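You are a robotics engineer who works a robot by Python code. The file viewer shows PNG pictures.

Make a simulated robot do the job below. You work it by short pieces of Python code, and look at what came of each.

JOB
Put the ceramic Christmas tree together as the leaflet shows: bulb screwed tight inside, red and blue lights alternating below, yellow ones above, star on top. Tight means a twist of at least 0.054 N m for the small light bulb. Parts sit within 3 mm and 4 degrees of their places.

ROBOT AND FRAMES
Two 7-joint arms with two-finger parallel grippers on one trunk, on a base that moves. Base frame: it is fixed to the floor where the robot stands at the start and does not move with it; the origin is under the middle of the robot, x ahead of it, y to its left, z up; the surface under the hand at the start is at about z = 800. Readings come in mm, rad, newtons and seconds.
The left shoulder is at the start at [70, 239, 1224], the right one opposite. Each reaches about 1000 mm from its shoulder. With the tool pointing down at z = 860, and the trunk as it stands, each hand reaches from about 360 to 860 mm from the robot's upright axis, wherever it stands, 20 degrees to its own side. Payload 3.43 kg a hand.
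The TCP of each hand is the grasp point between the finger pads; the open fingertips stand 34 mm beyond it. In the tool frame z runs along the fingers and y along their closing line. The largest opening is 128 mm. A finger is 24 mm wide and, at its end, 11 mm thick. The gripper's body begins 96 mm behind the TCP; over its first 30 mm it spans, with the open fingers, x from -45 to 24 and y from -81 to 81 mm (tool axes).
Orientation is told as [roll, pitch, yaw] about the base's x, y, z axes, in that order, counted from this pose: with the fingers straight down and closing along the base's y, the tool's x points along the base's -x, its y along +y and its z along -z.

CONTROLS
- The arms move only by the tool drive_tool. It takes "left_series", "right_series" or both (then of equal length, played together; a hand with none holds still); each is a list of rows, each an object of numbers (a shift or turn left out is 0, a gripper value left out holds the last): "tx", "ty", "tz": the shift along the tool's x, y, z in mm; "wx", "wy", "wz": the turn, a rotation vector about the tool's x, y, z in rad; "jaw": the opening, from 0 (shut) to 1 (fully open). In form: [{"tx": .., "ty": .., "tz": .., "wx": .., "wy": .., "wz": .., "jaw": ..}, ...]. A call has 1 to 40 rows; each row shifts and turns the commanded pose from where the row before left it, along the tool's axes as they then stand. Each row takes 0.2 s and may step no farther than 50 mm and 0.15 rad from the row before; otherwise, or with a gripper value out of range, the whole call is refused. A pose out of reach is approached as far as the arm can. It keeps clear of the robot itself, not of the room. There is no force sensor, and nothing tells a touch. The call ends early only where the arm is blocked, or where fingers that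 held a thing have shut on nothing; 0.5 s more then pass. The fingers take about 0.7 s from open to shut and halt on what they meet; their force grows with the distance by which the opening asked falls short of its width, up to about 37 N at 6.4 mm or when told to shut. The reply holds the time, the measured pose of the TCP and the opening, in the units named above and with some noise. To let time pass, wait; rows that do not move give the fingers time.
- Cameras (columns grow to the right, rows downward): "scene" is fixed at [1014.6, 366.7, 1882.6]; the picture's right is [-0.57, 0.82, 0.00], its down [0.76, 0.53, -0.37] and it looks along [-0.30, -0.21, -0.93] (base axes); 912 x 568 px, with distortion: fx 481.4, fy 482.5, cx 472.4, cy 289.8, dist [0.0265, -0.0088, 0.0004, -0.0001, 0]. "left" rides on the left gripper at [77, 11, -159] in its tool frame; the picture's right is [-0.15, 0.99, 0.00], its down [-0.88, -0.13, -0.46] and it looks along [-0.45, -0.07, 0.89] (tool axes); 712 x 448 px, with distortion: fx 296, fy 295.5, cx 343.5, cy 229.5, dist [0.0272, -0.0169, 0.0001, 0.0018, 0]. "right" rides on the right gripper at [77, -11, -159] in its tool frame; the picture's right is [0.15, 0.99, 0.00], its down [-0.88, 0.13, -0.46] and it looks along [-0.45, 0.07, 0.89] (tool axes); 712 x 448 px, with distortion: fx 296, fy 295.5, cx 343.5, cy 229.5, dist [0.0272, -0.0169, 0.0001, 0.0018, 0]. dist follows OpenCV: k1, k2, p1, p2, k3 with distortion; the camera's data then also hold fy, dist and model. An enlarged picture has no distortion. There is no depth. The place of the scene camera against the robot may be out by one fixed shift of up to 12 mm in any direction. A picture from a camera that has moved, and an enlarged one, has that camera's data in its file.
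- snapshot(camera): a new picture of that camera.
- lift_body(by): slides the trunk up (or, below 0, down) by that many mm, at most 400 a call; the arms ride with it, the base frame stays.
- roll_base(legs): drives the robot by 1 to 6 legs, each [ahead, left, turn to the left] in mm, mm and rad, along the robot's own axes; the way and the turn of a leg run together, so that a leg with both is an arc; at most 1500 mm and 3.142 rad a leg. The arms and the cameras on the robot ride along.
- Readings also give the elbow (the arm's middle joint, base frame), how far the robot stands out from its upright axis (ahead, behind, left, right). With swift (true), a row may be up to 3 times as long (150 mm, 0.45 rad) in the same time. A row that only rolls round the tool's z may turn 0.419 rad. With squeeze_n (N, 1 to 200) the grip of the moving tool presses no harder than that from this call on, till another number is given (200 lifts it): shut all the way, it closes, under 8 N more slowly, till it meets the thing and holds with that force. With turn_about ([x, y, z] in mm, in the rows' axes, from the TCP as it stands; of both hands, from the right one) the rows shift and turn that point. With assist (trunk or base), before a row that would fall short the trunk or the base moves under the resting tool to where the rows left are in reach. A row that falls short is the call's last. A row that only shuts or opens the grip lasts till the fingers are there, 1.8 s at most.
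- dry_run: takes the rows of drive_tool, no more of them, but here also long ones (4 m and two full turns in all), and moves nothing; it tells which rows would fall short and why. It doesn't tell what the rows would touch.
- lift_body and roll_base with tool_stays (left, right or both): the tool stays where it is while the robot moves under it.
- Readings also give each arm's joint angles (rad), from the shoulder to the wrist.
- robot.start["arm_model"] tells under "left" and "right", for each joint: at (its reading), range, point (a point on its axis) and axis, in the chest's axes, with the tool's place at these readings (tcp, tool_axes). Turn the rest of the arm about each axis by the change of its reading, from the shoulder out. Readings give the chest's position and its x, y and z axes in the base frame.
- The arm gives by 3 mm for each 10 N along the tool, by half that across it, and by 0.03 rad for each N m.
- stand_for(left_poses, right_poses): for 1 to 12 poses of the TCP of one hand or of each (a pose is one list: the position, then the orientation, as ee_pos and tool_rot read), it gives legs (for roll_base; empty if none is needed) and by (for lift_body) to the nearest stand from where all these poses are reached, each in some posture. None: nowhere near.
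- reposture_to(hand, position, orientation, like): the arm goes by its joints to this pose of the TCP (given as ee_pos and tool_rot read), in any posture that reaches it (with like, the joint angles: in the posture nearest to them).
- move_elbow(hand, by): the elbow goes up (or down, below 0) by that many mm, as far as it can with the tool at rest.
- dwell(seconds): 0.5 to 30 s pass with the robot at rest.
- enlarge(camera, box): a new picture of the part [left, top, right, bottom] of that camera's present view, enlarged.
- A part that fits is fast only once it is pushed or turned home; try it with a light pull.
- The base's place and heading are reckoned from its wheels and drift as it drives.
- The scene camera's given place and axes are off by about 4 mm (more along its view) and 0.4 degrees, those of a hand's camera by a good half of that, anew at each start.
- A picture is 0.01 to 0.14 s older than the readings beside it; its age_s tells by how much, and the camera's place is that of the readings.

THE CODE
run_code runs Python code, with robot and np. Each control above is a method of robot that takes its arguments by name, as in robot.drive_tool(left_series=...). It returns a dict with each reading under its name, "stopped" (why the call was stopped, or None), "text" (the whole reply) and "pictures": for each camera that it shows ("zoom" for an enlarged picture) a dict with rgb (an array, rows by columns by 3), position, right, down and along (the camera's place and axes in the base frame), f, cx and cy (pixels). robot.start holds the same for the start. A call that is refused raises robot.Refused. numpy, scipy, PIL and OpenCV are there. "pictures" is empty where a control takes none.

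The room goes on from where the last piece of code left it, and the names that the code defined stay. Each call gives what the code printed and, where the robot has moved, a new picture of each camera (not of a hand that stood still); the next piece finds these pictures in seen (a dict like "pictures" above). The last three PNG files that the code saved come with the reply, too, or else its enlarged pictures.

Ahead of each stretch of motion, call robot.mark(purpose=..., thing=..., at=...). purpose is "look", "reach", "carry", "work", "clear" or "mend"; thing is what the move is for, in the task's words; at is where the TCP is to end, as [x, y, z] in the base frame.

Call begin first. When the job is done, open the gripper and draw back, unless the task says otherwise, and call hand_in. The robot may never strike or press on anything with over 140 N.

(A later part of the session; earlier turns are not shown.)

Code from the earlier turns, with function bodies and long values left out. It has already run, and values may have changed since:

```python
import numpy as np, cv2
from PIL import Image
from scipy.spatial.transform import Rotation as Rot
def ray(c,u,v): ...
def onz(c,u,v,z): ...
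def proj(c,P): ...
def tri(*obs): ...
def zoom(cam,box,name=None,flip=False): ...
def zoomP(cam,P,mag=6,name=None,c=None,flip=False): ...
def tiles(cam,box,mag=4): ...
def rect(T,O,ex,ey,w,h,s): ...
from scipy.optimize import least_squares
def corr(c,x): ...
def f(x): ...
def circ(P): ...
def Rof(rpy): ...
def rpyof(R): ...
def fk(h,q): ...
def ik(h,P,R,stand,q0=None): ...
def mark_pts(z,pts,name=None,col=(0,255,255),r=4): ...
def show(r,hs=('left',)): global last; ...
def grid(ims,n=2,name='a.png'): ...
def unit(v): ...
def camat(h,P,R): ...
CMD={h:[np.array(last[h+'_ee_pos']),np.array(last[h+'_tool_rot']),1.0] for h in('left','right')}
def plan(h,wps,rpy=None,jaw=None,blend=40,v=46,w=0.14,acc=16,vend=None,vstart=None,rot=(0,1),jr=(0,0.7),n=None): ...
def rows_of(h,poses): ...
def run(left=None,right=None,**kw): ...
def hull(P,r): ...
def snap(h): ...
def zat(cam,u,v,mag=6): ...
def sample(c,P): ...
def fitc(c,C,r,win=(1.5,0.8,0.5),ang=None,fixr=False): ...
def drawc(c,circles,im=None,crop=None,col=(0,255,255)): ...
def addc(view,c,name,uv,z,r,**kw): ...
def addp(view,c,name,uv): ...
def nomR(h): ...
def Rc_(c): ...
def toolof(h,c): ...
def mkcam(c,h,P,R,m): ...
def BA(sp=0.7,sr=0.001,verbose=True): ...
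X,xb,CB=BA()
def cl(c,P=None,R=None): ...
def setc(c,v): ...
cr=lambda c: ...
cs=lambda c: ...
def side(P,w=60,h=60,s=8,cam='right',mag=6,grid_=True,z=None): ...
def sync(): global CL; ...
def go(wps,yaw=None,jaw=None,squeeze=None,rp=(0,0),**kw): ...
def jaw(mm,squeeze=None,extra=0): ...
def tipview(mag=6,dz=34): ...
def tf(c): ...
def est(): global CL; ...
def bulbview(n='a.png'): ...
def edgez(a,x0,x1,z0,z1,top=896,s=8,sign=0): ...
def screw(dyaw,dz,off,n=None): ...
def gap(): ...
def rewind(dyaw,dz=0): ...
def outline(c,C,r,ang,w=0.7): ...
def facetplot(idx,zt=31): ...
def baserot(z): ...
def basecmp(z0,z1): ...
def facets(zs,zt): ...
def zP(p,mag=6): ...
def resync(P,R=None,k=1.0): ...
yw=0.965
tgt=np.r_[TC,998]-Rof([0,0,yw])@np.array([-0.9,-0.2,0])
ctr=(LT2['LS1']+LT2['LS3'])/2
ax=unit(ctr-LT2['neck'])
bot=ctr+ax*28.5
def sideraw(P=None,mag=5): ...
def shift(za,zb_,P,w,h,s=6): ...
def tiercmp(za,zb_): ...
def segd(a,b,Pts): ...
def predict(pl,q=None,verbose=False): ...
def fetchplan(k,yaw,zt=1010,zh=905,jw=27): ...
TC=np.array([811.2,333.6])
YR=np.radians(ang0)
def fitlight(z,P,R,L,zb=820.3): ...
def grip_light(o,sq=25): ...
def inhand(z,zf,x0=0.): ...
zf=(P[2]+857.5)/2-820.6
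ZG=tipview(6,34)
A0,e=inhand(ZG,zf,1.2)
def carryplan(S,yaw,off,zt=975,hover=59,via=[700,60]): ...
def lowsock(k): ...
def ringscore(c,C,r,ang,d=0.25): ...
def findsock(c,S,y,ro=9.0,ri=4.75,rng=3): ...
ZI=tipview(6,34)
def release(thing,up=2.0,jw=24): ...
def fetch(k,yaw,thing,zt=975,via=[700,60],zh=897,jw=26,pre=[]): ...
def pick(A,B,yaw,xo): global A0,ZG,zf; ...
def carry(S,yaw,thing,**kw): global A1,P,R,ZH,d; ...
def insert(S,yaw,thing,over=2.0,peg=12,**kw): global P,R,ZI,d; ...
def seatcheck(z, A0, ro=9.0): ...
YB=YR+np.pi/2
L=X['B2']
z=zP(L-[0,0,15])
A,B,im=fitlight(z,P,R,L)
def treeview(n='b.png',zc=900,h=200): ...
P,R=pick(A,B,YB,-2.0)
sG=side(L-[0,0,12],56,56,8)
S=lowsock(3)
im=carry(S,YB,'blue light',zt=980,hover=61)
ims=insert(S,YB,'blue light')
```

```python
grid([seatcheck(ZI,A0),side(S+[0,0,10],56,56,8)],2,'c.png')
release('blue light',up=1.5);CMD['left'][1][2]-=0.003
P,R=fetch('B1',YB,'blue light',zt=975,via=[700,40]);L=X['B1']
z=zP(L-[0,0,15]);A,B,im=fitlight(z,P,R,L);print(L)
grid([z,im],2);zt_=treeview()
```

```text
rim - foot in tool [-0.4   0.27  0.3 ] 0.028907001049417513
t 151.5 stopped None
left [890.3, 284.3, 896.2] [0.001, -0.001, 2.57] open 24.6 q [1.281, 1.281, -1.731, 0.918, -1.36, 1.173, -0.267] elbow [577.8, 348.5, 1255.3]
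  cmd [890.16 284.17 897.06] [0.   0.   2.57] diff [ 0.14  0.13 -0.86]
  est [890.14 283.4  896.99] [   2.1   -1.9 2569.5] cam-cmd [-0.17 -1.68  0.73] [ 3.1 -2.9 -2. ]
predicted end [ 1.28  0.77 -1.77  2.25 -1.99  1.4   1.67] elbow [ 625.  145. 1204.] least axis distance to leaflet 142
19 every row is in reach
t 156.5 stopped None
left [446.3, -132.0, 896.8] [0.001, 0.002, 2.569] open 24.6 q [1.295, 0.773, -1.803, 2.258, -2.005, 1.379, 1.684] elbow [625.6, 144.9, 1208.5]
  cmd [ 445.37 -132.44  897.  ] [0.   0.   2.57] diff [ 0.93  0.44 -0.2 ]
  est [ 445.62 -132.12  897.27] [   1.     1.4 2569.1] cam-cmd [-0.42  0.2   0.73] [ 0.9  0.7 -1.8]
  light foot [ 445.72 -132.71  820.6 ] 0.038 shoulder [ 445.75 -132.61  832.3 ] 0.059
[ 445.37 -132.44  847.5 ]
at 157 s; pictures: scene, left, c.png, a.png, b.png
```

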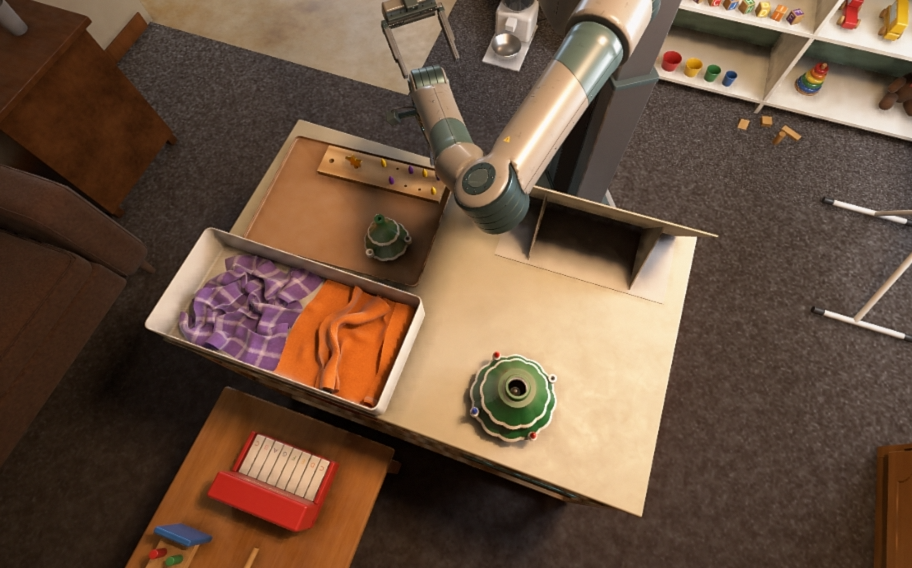

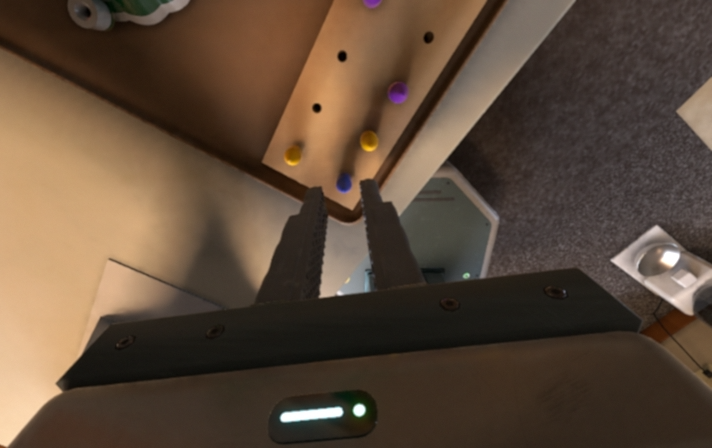

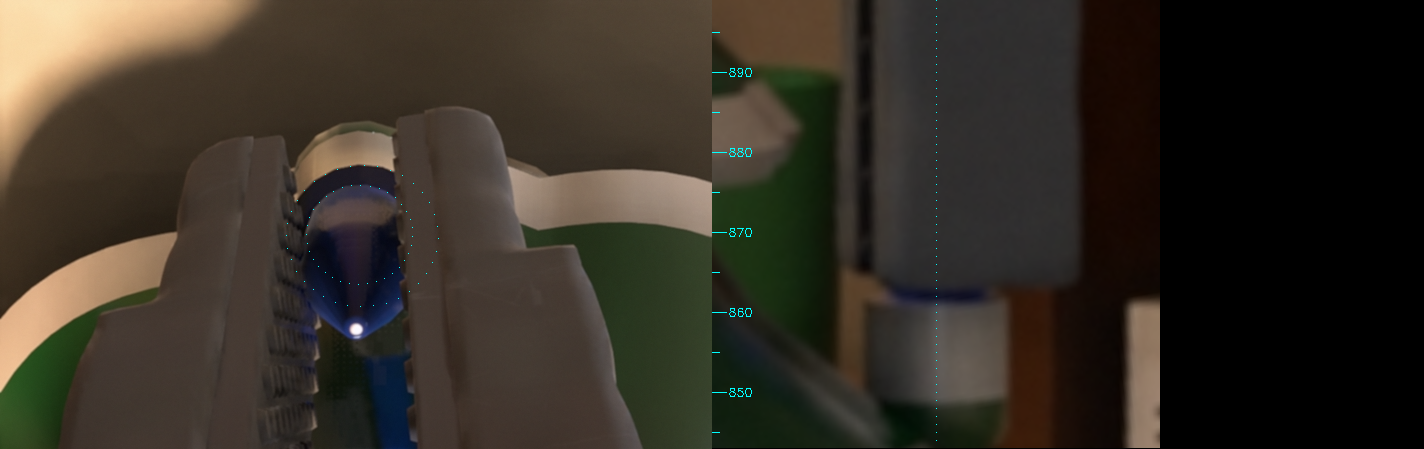

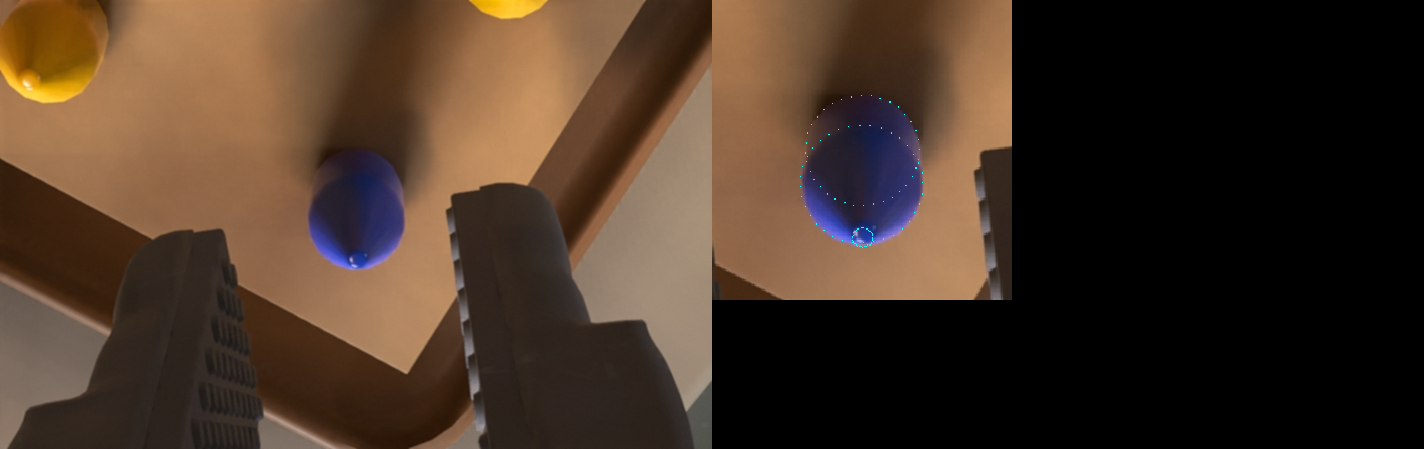

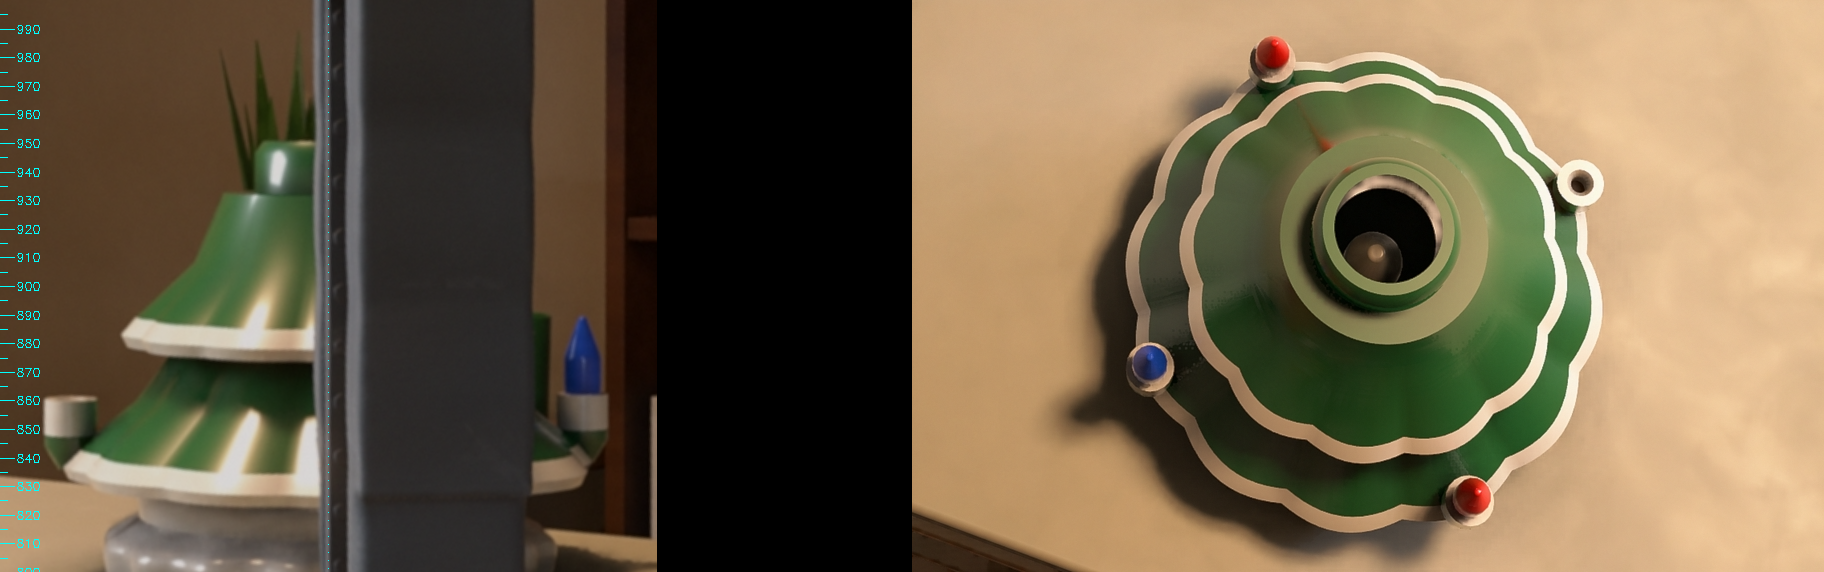

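```python
def pick(A,B,yaw,xo,zg=858.5):
    global zf,ZG,A0
    T=(A+B)/2;T[2]=zg;g=T-Rof([0,0,yaw])@np.array([xo,0,0])
    pl=plan('left',[[g[0],g[1],884],g],[0,0,yaw],v=18,acc=9,blend=8)
    run(left=pl+[(g,pl[-1][1],0.0)],squeeze_n=20);P,R=est();zf=(3*P[2]+g[2]-0.5)/4-820.6
    ZG=tipview(6,34);A0,e=inhand(ZG,zf,xo);print('in hand',A0,e);resync(P)
    assert 11<last['left_opening']<14
    return P,R
P,R=pick(A,B,YB,2.0);sG=side(L-[0,0,12],56,56,8)
S=lowsock(1);im=carry(S,YB,'blue light',zt=985,hover=61,via=[690,50])
grid([drawc(tf(ZG),[(A0,6.3)]),sG,im,side(S+[0,0,15],70,70,6.4)],2)
```

```text
t 159.3 stopped None
left [444.1, -130.6, 858.6] [0.0, 0.0, 2.572] open 11.6 q [1.222, 0.759, -1.822, 2.206, -2.084, 1.342, 1.672] elbow [620.1, 146.1, 1181.7]
  cmd [ 444.05 -131.58  858.5 ] [0.   0.   2.57] diff [0.05 0.98 0.1 ]
  est [ 444.11 -130.82  859.16] [   1.3   -0.4 2571.4] cam-cmd [0.07 0.55 1.23] [ 2.6 -0.7 -0.1]
in hand [ 2.72 -0.09 38.27] 0.0303304409321864
predicted end [ 1.43  1.75 -1.88  1.54 -1.53  1.13 -0.1 ] elbow [ 447.  494. 1300.] least axis distance to leaflet 126
21 every row is in reach
t 164.7 stopped None
left [732.4, 382.5, 918.6] [0.008, 0.003, 2.57] open 11.5 q [1.449, 1.761, -1.901, 1.548, -1.527, 1.117, -0.098] elbow [444.1, 496.6, 1298.5]
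  cmd [733.12 383.61 922.  ] [0.   0.   2.57] diff [-0.72 -1.11 -3.4 ]
  est [732.68 382.24 919.15] [   6.5    3.  2568.9] cam-cmd [-0.15 -1.63 -2.29] [ 5.1  3.1 -3.1]
in hand [ 2.72 -0.12 38.27] 0.023658371371544064
  socket [736.26 382.09 861.  ] 0.026 mouth [736.33 382.03 861.  ] 0.014 tip [734.97 380.48 868.89] move [ 1.33  1.58 -7.89] tool [ 0.26 -2.05 -0.01]
at 165 s; pictures: scene, left, a.png
```

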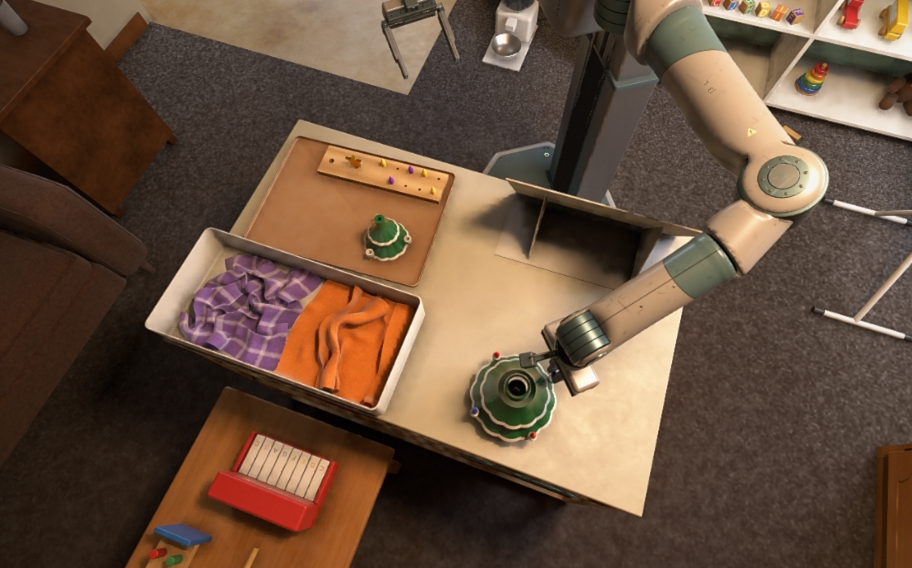

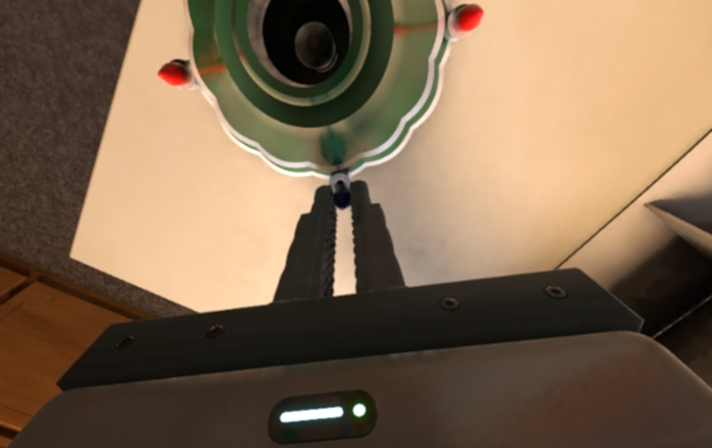

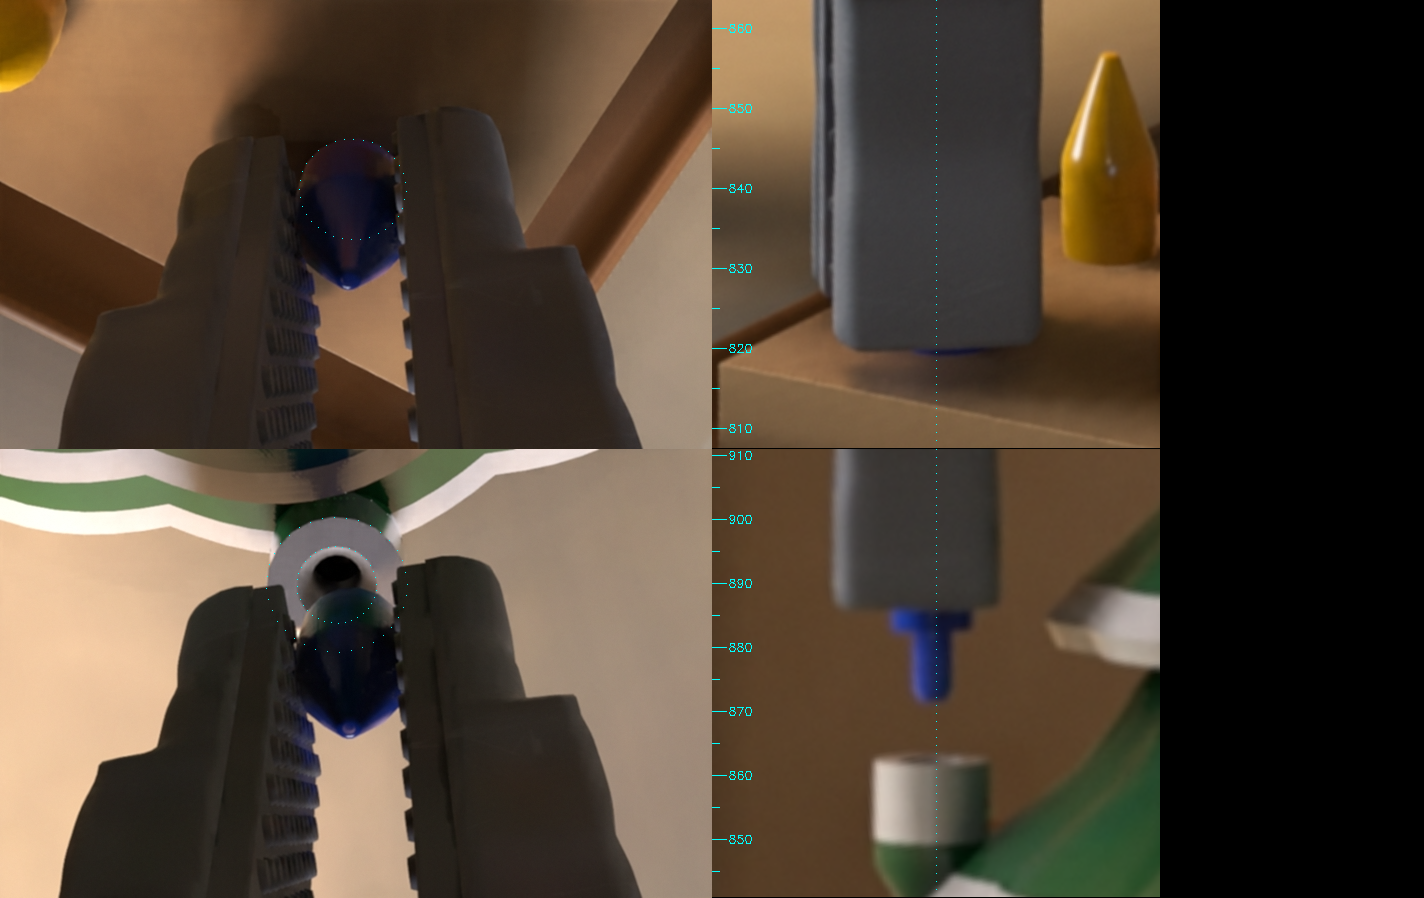

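```python
ims=insert(S,YB,'blue light',over=2.5);grid([seatcheck(ZI,A0),side(S+[0,0,10],56,56,8)],2)
# upper tier's sockets, from the scene camera
zU=zat('scene',388,238);c=cs(zU);UC=X['Utop'].copy();UA=[]
for p in(X['US0'],np.array([718,-140,833.5])):
    C,rr,e=fitc(c,p,9.0,win=(3,1.5,0.6));print(C,rr,e,np.degrees(np.arctan2(*(C-UC)[1::-1])),np.linalg.norm((C-UC)[:2]))
print(np.degrees(np.arctan2(*(X['US2']-UC)[1::-1])),np.linalg.norm((X['US2']-UC)[:2]))
```

```text
rows 3
t 165.7 stopped None
left [734.6, 384.7, 915.4] [0.008, 0.003, 2.57] open 11.5 q [1.443, 1.754, -1.909, 1.534, -1.518, 1.103, -0.106] elbow [446.2, 493.6, 1296.6]
  cmd [734.01 383.82 914.76] [0.   0.   2.57] diff [0.59 0.88 0.64]
  est [734.58 384.13 915.94] [   7.1    3.2 2568.6] cam-cmd [ 0.54 -0.27  1.71] [ 6.2  3.4 -3.9]
  socket [736.33 382.62 861.  ] 0.025 mouth [736.38 382.58 861.  ] 0.019 tip [736.85 382.34 865.67] move [-0.5   0.26 -4.67] tool [-0.56  0.05 -0.  ]
t 167.1 stopped None
left [733.4, 384.6, 899.0] [0.008, 0.003, 2.57] open 11.5 q [1.421, 1.733, -1.943, 1.515, -1.503, 1.049, -0.112] elbow [452.9, 490.2, 1298.0]
  cmd [734.08 384.39 896.76] [0.   0.   2.57] diff [-0.68  0.21  2.24]
  est [733.03 384.47 898.82] [   7.1    3.4 2569.2] cam-cmd [-1.42 -0.05  1.87] [ 6.2  3.9 -2.7]
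seat z expected 899.2639297967926 now 898.8192181726678
rim - foot in tool [0.35 0.22 0.3 ] 0.027265511940096836
[636.43 -86.91 833.52] 9.014463589038039 0.023968323232280736 117.19513796010946 55.79023282657346
[ 717.63 -139.8   833.5 ] 9.034121289082897 0.025241247632500574 -3.353289892936819 55.79824655307396
-123.33207681121105 56.008200225295305
at 167 s; pictures: scene, left, a.png
```

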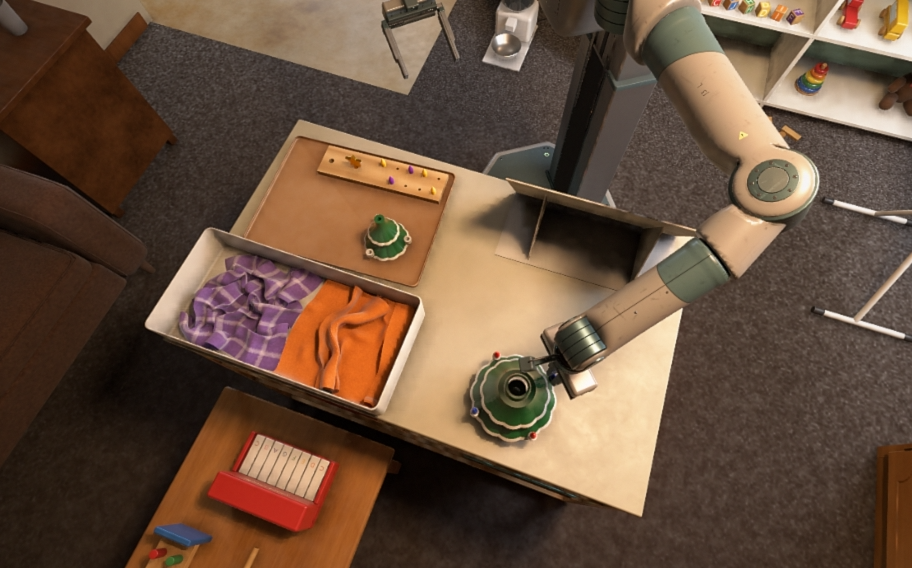

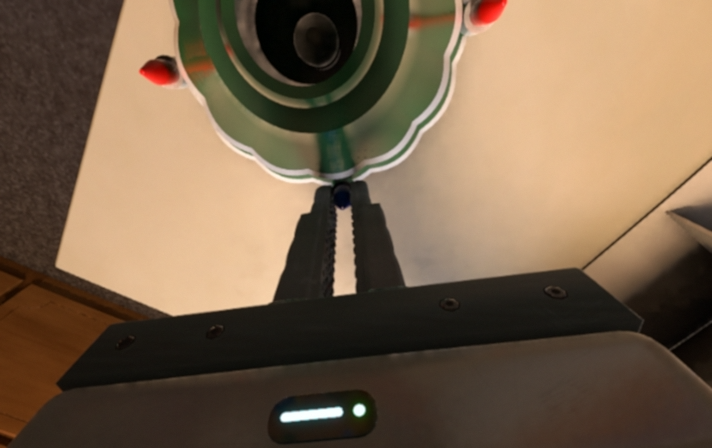

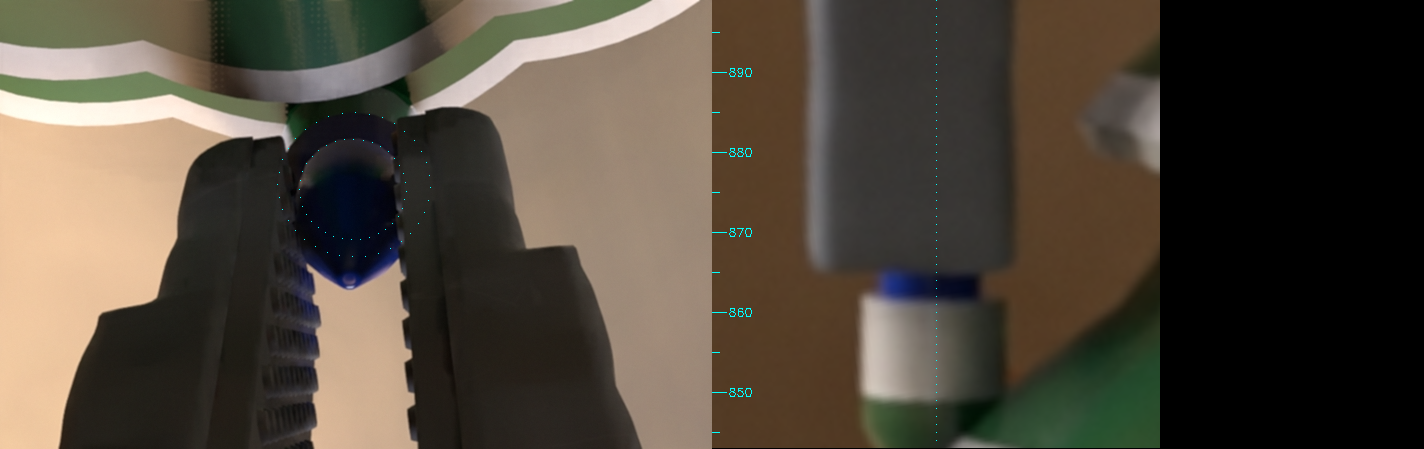

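```python
release('blue light',up=2.0)
Pc=CMD['left'][0];YU=2.2
pl=plan('left',[[Pc[0],Pc[1],1000],[UC[0],UC[1]+15,1000],[UC[0],UC[1],968]],[0,0,YU],jaw=40,blend=[50,28],rot=(0.15,0.9),jr=(0.3,0.8),vstart=(10,14))
q,m=predict(pl);t=robot.dry_run(left_series=rows_of('left',pl))['text'];print(len(pl),t);assert t.startswith('every') and m>105
robot.mark(purpose='reach',thing='upper tier of the tree',at=[UC[0],UC[1],931]);run(left=pl);P,R=est();resync(P)
z=zP(UC,6);c=cl(z,P,R);C,rr,e=fitc(c,UC,12,win=(2.5,1.2,0.6));print('stem',C,rr,e);UT=C
USK=[np.r_[UC[:2]+56*np.array([np.cos(a),np.sin(a)]),833.5] for a in np.radians([-3.2,116.8,236.8])]
for p in USK:
    z2_=zP(p);print(fitc(cl(z2_,P,R),p,9.0,win=(2.5,1.2,0.6)),p)
Image.fromarray(drawc(c,[(C,rr)])).save('a.png');zt_=treeview();ZT4=zt_;sT4=sideraw([*TC,940],5)
```

```text
t 168.1 stopped None
left [735.8, 383.7, 899.2] [0.0, 0.004, 2.568] open 24.5 q [1.419, 1.735, -1.941, 1.524, -1.515, 1.044, -0.099] elbow [452.9, 490.2, 1298.0]
  cmd [734.08 384.39 898.76] [0.   0.   2.57] diff [ 1.72 -0.69  0.44]
  est [734.14 384.19 898.78] [  -0.5    3.6 2567.2] cam-cmd [-1.59  0.29 -0.4 ] [-1.1  3.2 -4.6]
predicted end [ 1.46  0.91 -1.69  1.77 -1.68  1.39  0.64] elbow [ 632.  194. 1269.] least axis distance to leaflet 215
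17 every row is in reach
t 172.8 stopped None
left [661.4, -136.4, 970.6] [0.001, 0.003, 2.198] open 38.5 q [1.466, 0.92, -1.693, 1.794, -1.682, 1.379, 0.649] elbow [632.3, 201.3, 1269.7]
  cmd [ 661.92 -136.53  968.  ] [0.  0.  2.2] diff [-0.52  0.13  2.6 ]
  est [ 661.45 -136.01  969.92] [   1.1    3.1 2197.7] cam-cmd [-0.42  0.92  1.24] [ 1.2  3.3 -2.6]
stem [ 662.06 -136.75  914.53] 12.034069672320111 0.012403707288676853
(array([ 718.18, -139.87,  833.5 ]), np.float64(8.990719553116584), 0.02034111069213651) [ 717.84 -139.66  833.5 ]
(array([637.15, -86.82, 833.5 ]), np.float64(9.016560401501149), 0.02299557359715898) [636.68 -86.55 833.5 ]
(array([ 631.71, -183.51,  833.5 ]), np.float64(8.991240029408178), 0.018061998449319105) [ 631.26 -183.39  833.5 ]
at 173 s; pictures: scene, left, a.png, b.png
```

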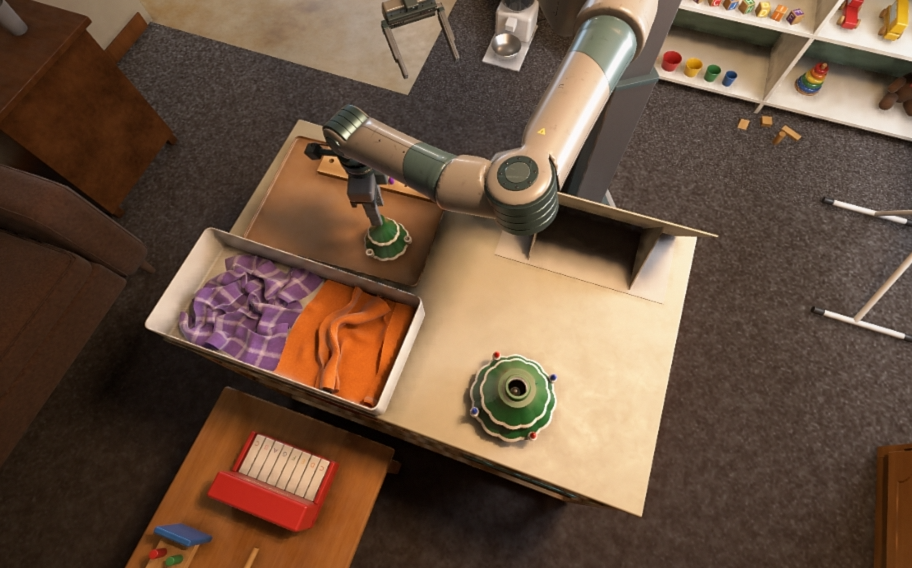

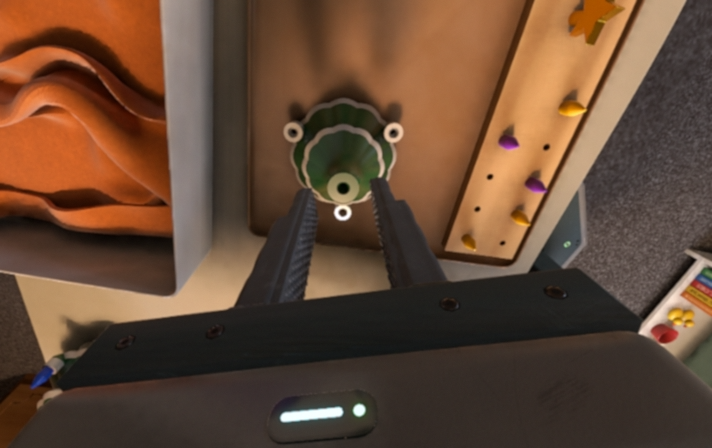

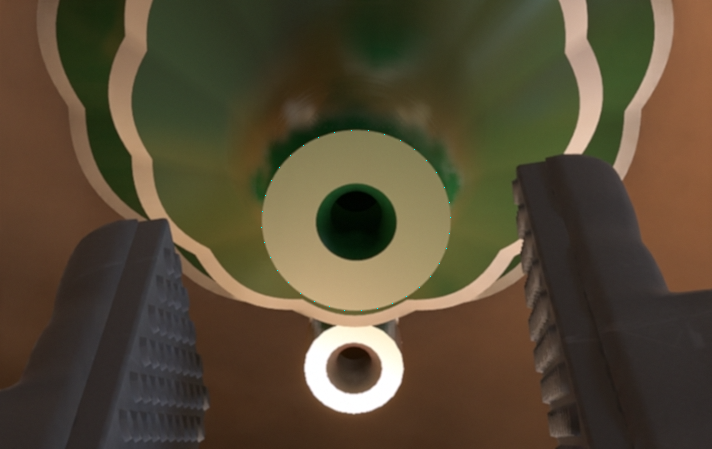

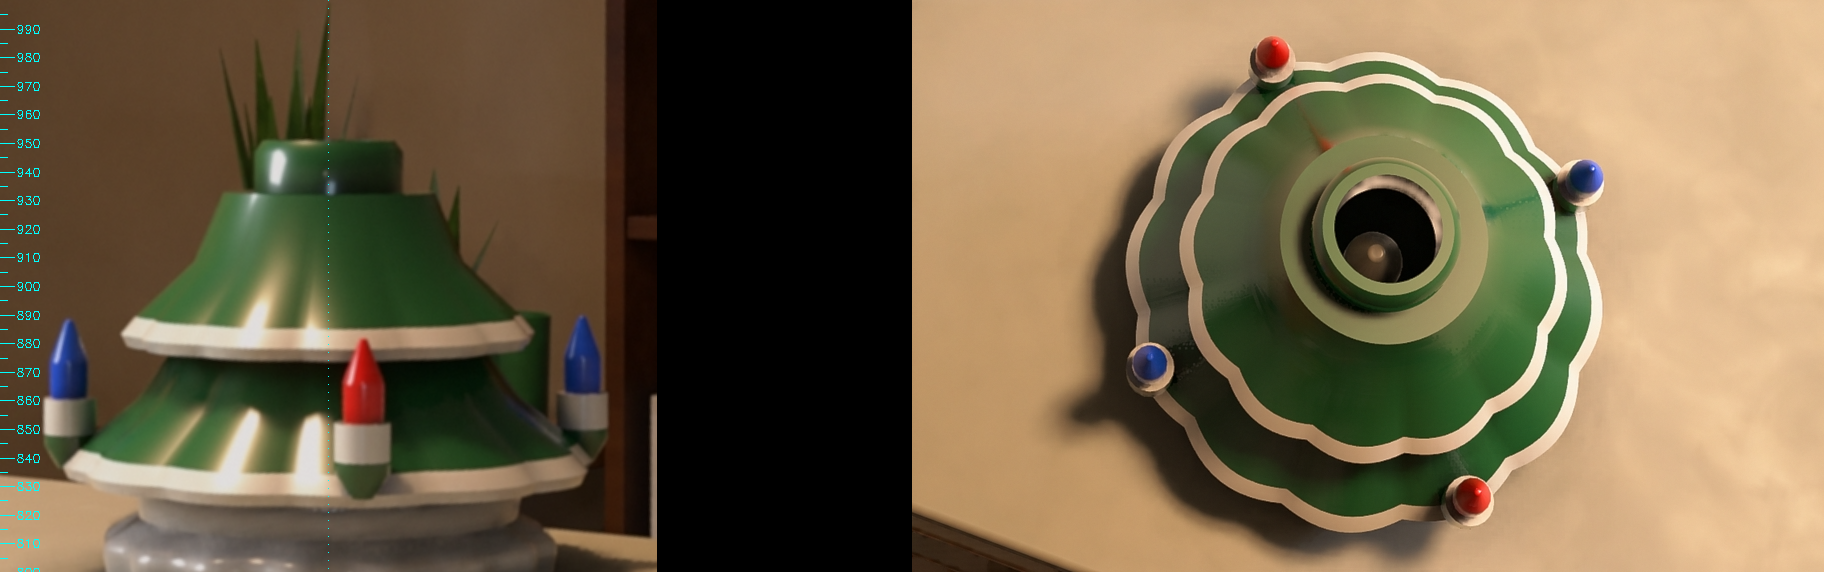

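```python
c=cs(ZT4);NK,rr,e=fitc(c,[*TC,950],18.9,win=(2.5,1.2,0.7));print('neck by scene',NK,rr,e,fitc(c,[*TC,931.7],37.2,win=(2,1.2,0.7)))
g=np.r_[UT[:2],931.5];pl=plan('left',[[g[0],g[1],955],g],[0,0,YU],v=18,acc=9,blend=8)
run(left=pl+[(g,pl[-1][1],0.0)],squeeze_n=25);P,R=est();resync(P)
UH={}
for n,p,r_ in(('top',UT,12),('s0',USK[0],9),('s2',USK[2],9)):
    z=zP(p);C,rr,e=fitc(cl(z,P,R),p,r_,win=(2,1,0.5),fixr=True,ang=None if n!='top' else np.degrees(YU)+np.r_[np.arange(-60,61,3),np.arange(120,241,3)]);UH[n]=R.T@(C-P);print(n,C,rr,e,UH[n])
assert 22<last['left_opening']<25
def upose(H,R):
    v=H['s0']-H['s2'];m=(H['s0']+H['s2'])/2;n=unit(np.cross(v,[0,0,1.]));n*=-np.sign(n@m);ctr=m+28*n;w=R@v
    return ctr,np.degrees(np.arctan2(w[1],w[0]))-30
ctr,a0=upose(UH,R);print(ctr,a0)
yw=YU+np.radians((np.degrees(YR)-90)-a0);tgt=np.r_[TC,1091]-Rof([0,0,yw])@np.r_[ctr[:2],0];Pc=CMD['left'][0]
pl=plan('left',[[Pc[0],Pc[1],1112],[tgt[0],tgt[1],1112],tgt],[0,0,yw],blend=[80,19],rot=(0.2,0.9),v=42,acc=11,vstart=(5,10))
q,m=predict(pl);t=robot.dry_run(left_series=rows_of('left',pl))['text'];print(len(pl),t);assert t.startswith('every') and m>105
robot.mark(purpose='carry',thing='upper tier of the tree',at=[811,333,1059]);run(left=pl);P,R=est()
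UH2={}
for n,r_ in(('top',12),('s0',9),('s2',9)):
    z=zP(P+R@UH[n]);C,rr,e=fitc(tf(z),UH[n],r_,win=(1.5,1,0.5),fixr=True,ang=None if n!='top' else np.r_[np.arange(-60,61,3),np.arange(120,241,3)]);UH2[n]=C;print(n,C-UH[n],e)
ctr,a1=upose(UH2,R);ax=unit(ctr-UH2['top']);bot=P+R@(ctr+29*ax);print('bottom',bot,'axis',R@ax*1000,'angle',a1)
sU=sideraw([*TC,950],5);ZSe=zat('scene',514,393,5.5);grid([side([*TC,950],180,143,4,z=sU),ZSe],2)
```

```text
neck by scene [810.89 333.28 950.  ] 18.91739018047029 0.032992981388012765 (array([810.88, 333.29, 931.7 ]), np.float64(37.03207372963185), 0.021761169258429854)
t 174.9 stopped None
left [662.7, -136.0, 932.6] [0.002, 0.001, 2.198] open 25.4 q [1.405, 0.906, -1.705, 1.758, -1.726, 1.325, 0.639] elbow [633.1, 197.1, 1250.3]
  cmd [ 662.06 -136.75  931.5 ] [0.  0.  2.2] diff [0.64 0.75 1.1 ]
  est [ 662.16 -135.94  932.41] [   3.     0.7 2197.4] cam-cmd [-0.44  0.87  0.73] [ 4.   0.4 -3.3]
top [ 662.4  -136.47  914.53] 12.0 0.02638623209000457 [ 0.56  0.06 17.89]
s0 [ 718.5 -139.6  833.5] 9.0 0.031043966045411844 [ 35.93 -43.78  98.81]
s2 [ 631.96 -183.09  833.5 ] 9.0 0.03137326244444694 [20.42 51.82 99.08]
Traceback (most recent call last):
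  File "code68", line 8, in <module>
    assert 22<last['left_opening']<25
           ^^^^^^^^^^^^^^^^^^^^^^^^^^
AssertionError
at 175 s; pictures: scene, left, 412_zoom.png, 413_zoom.png, 414_zoom.png
```

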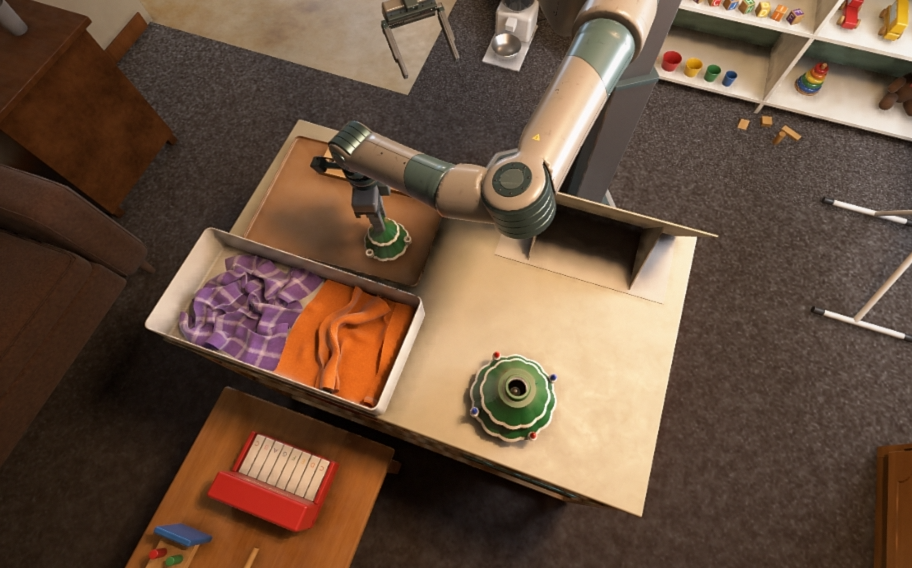

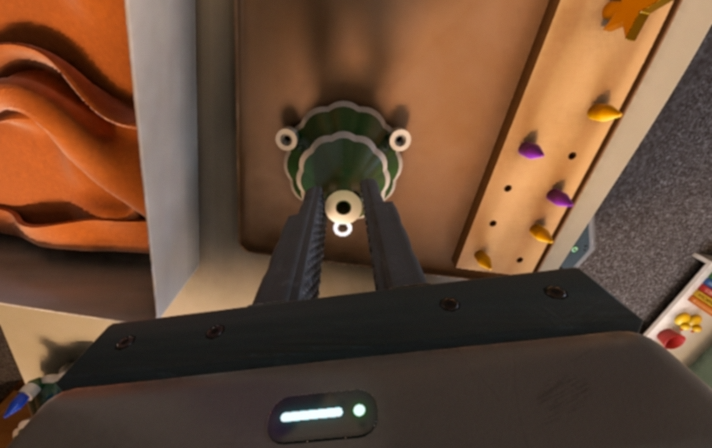

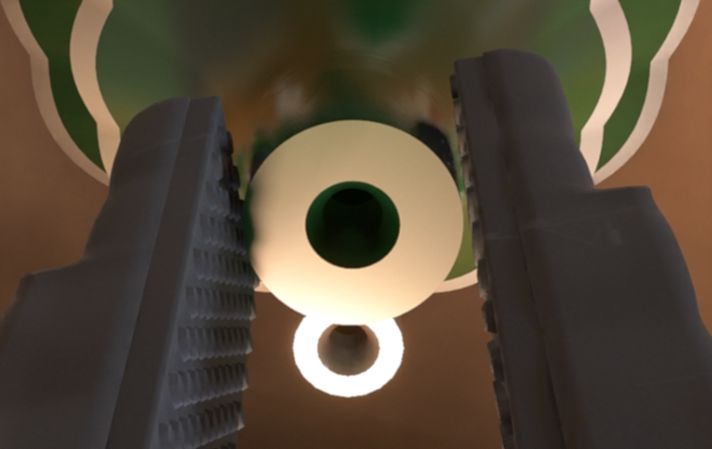

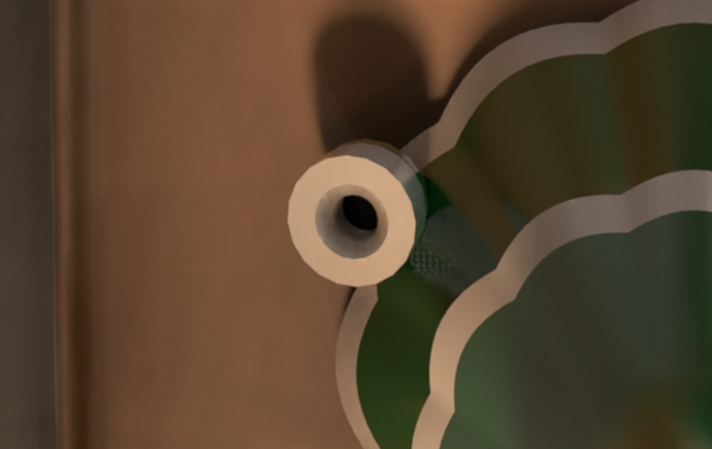

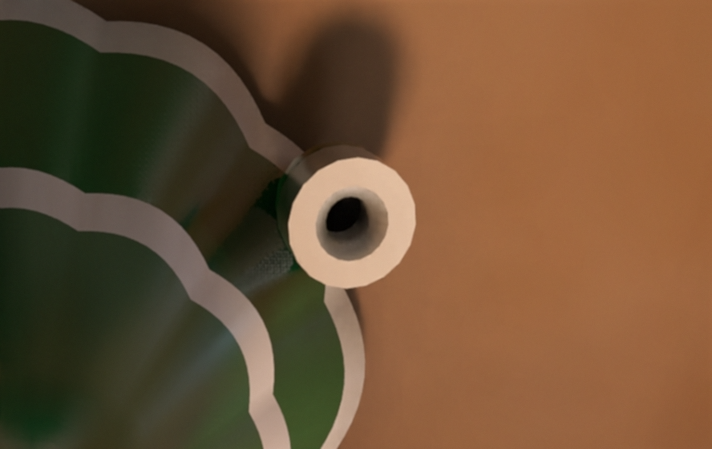

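```python
def upose(H,R):
    v=H['s0']-H['s2'];m=(H['s0']+H['s2'])/2;n=unit(np.cross(v,[0,0,1.]));n*=-np.sign(n@m);ctr=m+28*n;w=R@v
    return ctr,np.degrees(np.arctan2(w[1],w[0]))-30
def uhold():
    H={}
    for n,r_ in(('top',12),('s0',9),('s2',9)):
        z=zP(P+R@UH[n]);C,rr,e=fitc(tf(z),UH[n],r_,win=(2.5,1,0.5),fixr=True,ang=None if n!='top' else np.r_[np.arange(-60,61,3),np.arange(120,241,3)]);H[n]=C;print(n,C-UH[n],round(e,3))
    ctr,a1=upose(H,R);ax=unit(ctr-H['top']);bot=P+R@(ctr+29*ax);print('bottom',bot,'axis',R@ax*1000,'angle',a1);return H,ctr,a1,bot
print(upose(UH,R));sa=side(UC-[0,0,50],130,130,4.4,mag=4)
robot.mark(purpose='carry',thing='upper tier of the tree',at=[811,333,1059])
go([CMD['left'][0]+[0,0,12]],v=8,acc=5);P,R=est();UH2,ctr,a0,bot=uhold()
grid([sa,side(UC-[0,0,50],130,130,4.4,mag=4)],2)
```

```text
(array([ 0.54, -0.47, 98.95]), np.float64(-3.31751097646708))
rows 4
t 176.9 stopped None
left [660.8, -137.4, 943.3] [0.005, -0.001, 2.198] open 23.1 q [1.422, 0.908, -1.696, 1.77, -1.71, 1.349, 0.644] elbow [633.1, 195.2, 1256.1]
  cmd [ 662.16 -135.94  944.41] [0.  0.  2.2] diff [-1.36 -1.46 -1.11]
  est [ 661.13 -136.5   944.21] [   3.9   -1.5 2198. ] cam-cmd [-0.7   0.34  0.72] [ 2.8 -2.1 -2. ]
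top [0.74 0.04 0.  ] 0.043
s0 [-0.54 -1.62  0.  ] 0.186
s2 [-2.88  0.58  0.  ] 0.086
bottom [ 661.19 -133.83  816.28] axis [  -4.89   34.54 -999.39] angle -4.409425334992893
at 177 s; pictures: scene, left, a.png
```

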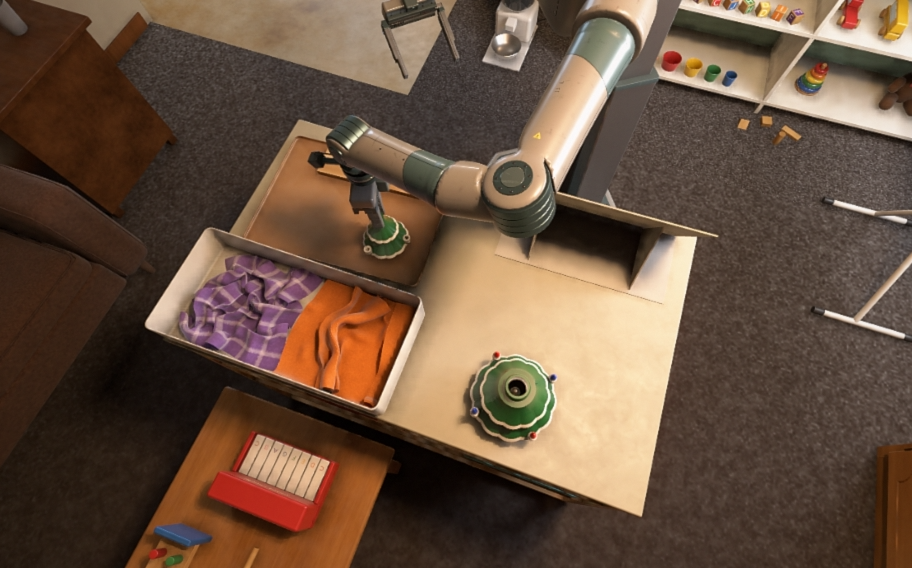

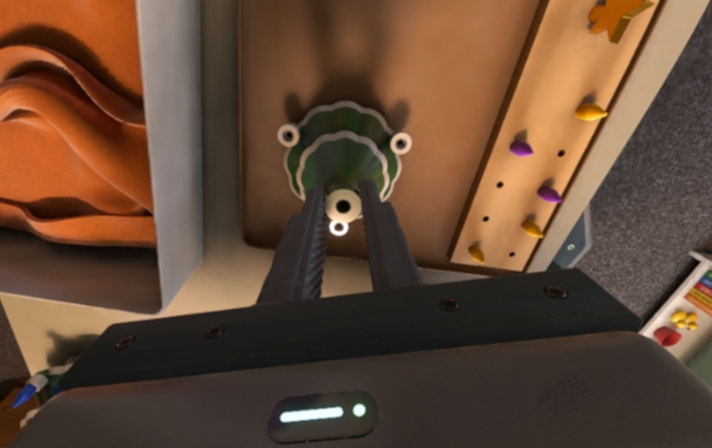

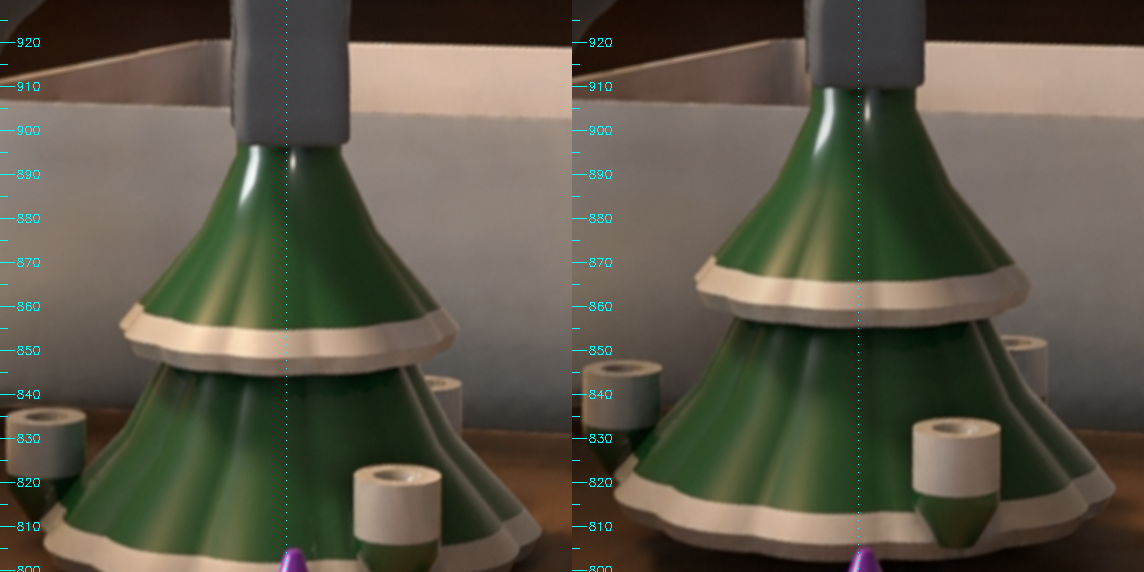

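```python
def findring(c,S,ro,ri,rng=7,ang=np.arange(0,360,10)):
    G=np.array([[a,b,0] for a in np.arange(-rng,rng+.01,0.25) for b in np.arange(-rng,rng+.01,0.25)])+S
    sc=ringscore(c,G,ro,ang,0.3)+ringscore(c,G,ri,ang,0.3);return fitc(c,G[sc.argmax()],ro,win=(0.7,0.5))
UM={'top':np.array([0,0,110.1]),'s0':np.array([56,0,29.1]),'s1':np.array([-28,48.5,29.1]),'s2':np.array([-28,-48.5,29.1])}
def ufit(T0,rng=7):
    t,Q=T0;ob=[];ims=[]
    for n,m in UM.items():
        p=t+Q@m;z=zP(P+R@p);c=tf(z)
        if n=='top': C,rr,e=fitc(c,findring(c,p,12,5.1,4)[0],5.1,win=(0.7,0.5))
        else: C,rr,e=findring(c,p,9,5.1,rng)
        ob.append((c,proj(c,C),m));ims.append(drawc(c,[(C,rr)],crop=240))
    f=lambda x:np.concatenate([proj(c,t+x[:3]+Rot.from_rotvec(x[3:]).as_matrix()@Q@m)-uv for c,uv,m in ob])
    s=least_squares(f,np.zeros(6),x_scale=[1,1,1,.01,.01,.01]);t=t+s.x[:3];Q=Rot.from_rotvec(s.x[3:]).as_matrix()@Q
    W=R@Q;print('in tool',t,'res',s.fun.round(1),'\nbottom',P+R@t,'up axis',W[:,2]*1000,'angle',np.degrees(np.arctan2(W[1,0],W[0,0])))
    return (t,Q),ims
TU,ims=ufit((np.array([0.5,-0.5,130]),R.T@Rot.from_euler('z',-3.3,degrees=True).as_matrix()));grid(ims,4)
```

```text
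in tool [  0.45  -0.97 130.45] res [ 0.  -0.1 -0.3  0.1  0.1 -0.2  0.2  0.3] 
bottom [ 661.65 -136.43  813.76] up axis [ -3.05  -3.32 999.99] angle -6.886390351568384
at 177 s; pictures: a.png
```

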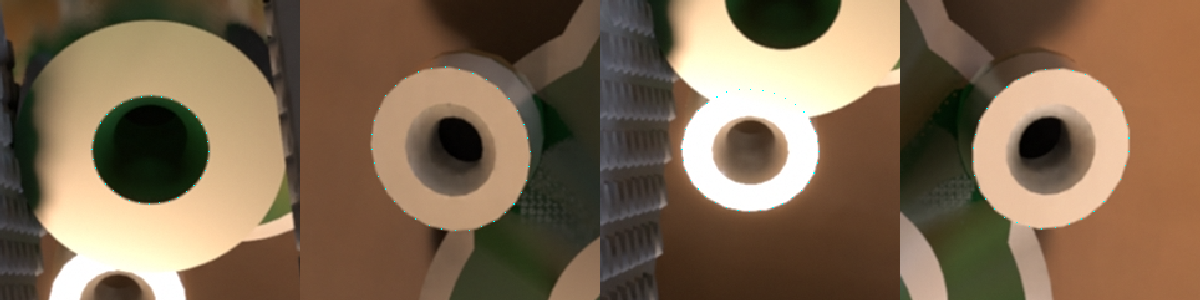

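```python
go([CMD['left'][0]+[0,0,14]],v=8,acc=5);P,R=est();TU2,ims=ufit(TU,3)
assert np.linalg.norm(TU2[0]-TU[0])<0.45 and last['left_opening']>22.7
TU=TU2;resync(P);W=R@TU[1];a0=np.degrees(np.arctan2(W[1,0],W[0,0]))
yw=YU+np.radians((np.degrees(YR)-90)-a0);tgt=np.r_[TC+[0.2,0.2],1094]-Rof([0,0,yw])@np.r_[TU[0][:2],0];Pc=CMD['left'][0]
pl=plan('left',[[Pc[0],Pc[1],1114],[tgt[0],tgt[1],1114],tgt],[0,0,yw],blend=[70,18],rot=(0.2,0.9),v=40,acc=10)
q,m=predict(pl);t=robot.dry_run(left_series=rows_of('left',pl))['text'];print(len(pl),t);assert t.startswith('every') and m>105
run(left=pl);P,R=est();TU,ims=ufit(TU,3)
sU=sideraw([*TC,950],5);ZSe=zat('scene',514,393,5.5);grid([side([*TC,950],180,143,4,z=sU),ZSe],2)
ZLU=tipview(3,170);Image.fromarray(ZLU['rgb']).save('b.png')
```

```text
rows 4
t 178.7 stopped None
left [662.1, -135.7, 956.7] [0.005, -0.001, 2.198] open 23.1 q [1.44, 0.915, -1.686, 1.78, -1.696, 1.37, 0.642] elbow [633.5, 196.1, 1263.3]
  cmd [ 662.16 -135.94  958.41] [0.  0.  2.2] diff [-0.06  0.24 -1.71]
  est [ 661.92 -135.3   957.68] [   4.9   -1.8 2198.1] cam-cmd [-0.42  1.03  0.24] [ 4.7 -2.7 -1.8]
in tool [  0.46  -0.93 130.37] res [ 0.  -0.  -0.1 -0.   0.1 -0.1  0.   0.1] 
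bottom [ 662.29 -135.31  827.3 ] up axis [ -1.77  -2.88 999.99] angle -6.900608389664666
predicted end [ 1.68  1.61 -1.6   1.38 -1.59  1.65 -0.93] elbow [ 496.  455. 1304.] least axis distance to leaflet 213
20 every row is in reach
t 184.1 stopped None
left [810.0, 334.4, 1092.8] [-0.002, 0.004, 1.752] open 23.0 q [1.559, 1.627, -1.491, 1.396, -1.58, 1.634, -0.918] elbow [491.9, 458.9, 1303.6]
  cmd [ 810.4   334.09 1094.  ] [0.   0.   1.75] diff [-0.4   0.31 -1.2 ]
  est [ 810.52  333.94 1092.29] [  -0.     3.3 1750.4] cam-cmd [ 0.65 -0.61 -2.22] [ 1.9  2.5 -1. ]
in tool [  0.5   -0.48 130.43] res [ 0.  -0.1 -0.3 -0.1  0.3 -0.1  0.   0.3] 
bottom [811.17 333.12 961.86] up axis [ -4.26   2.89 999.99] angle -32.55685371428581
at 184 s; pictures: scene, left, a.png, b.png
```

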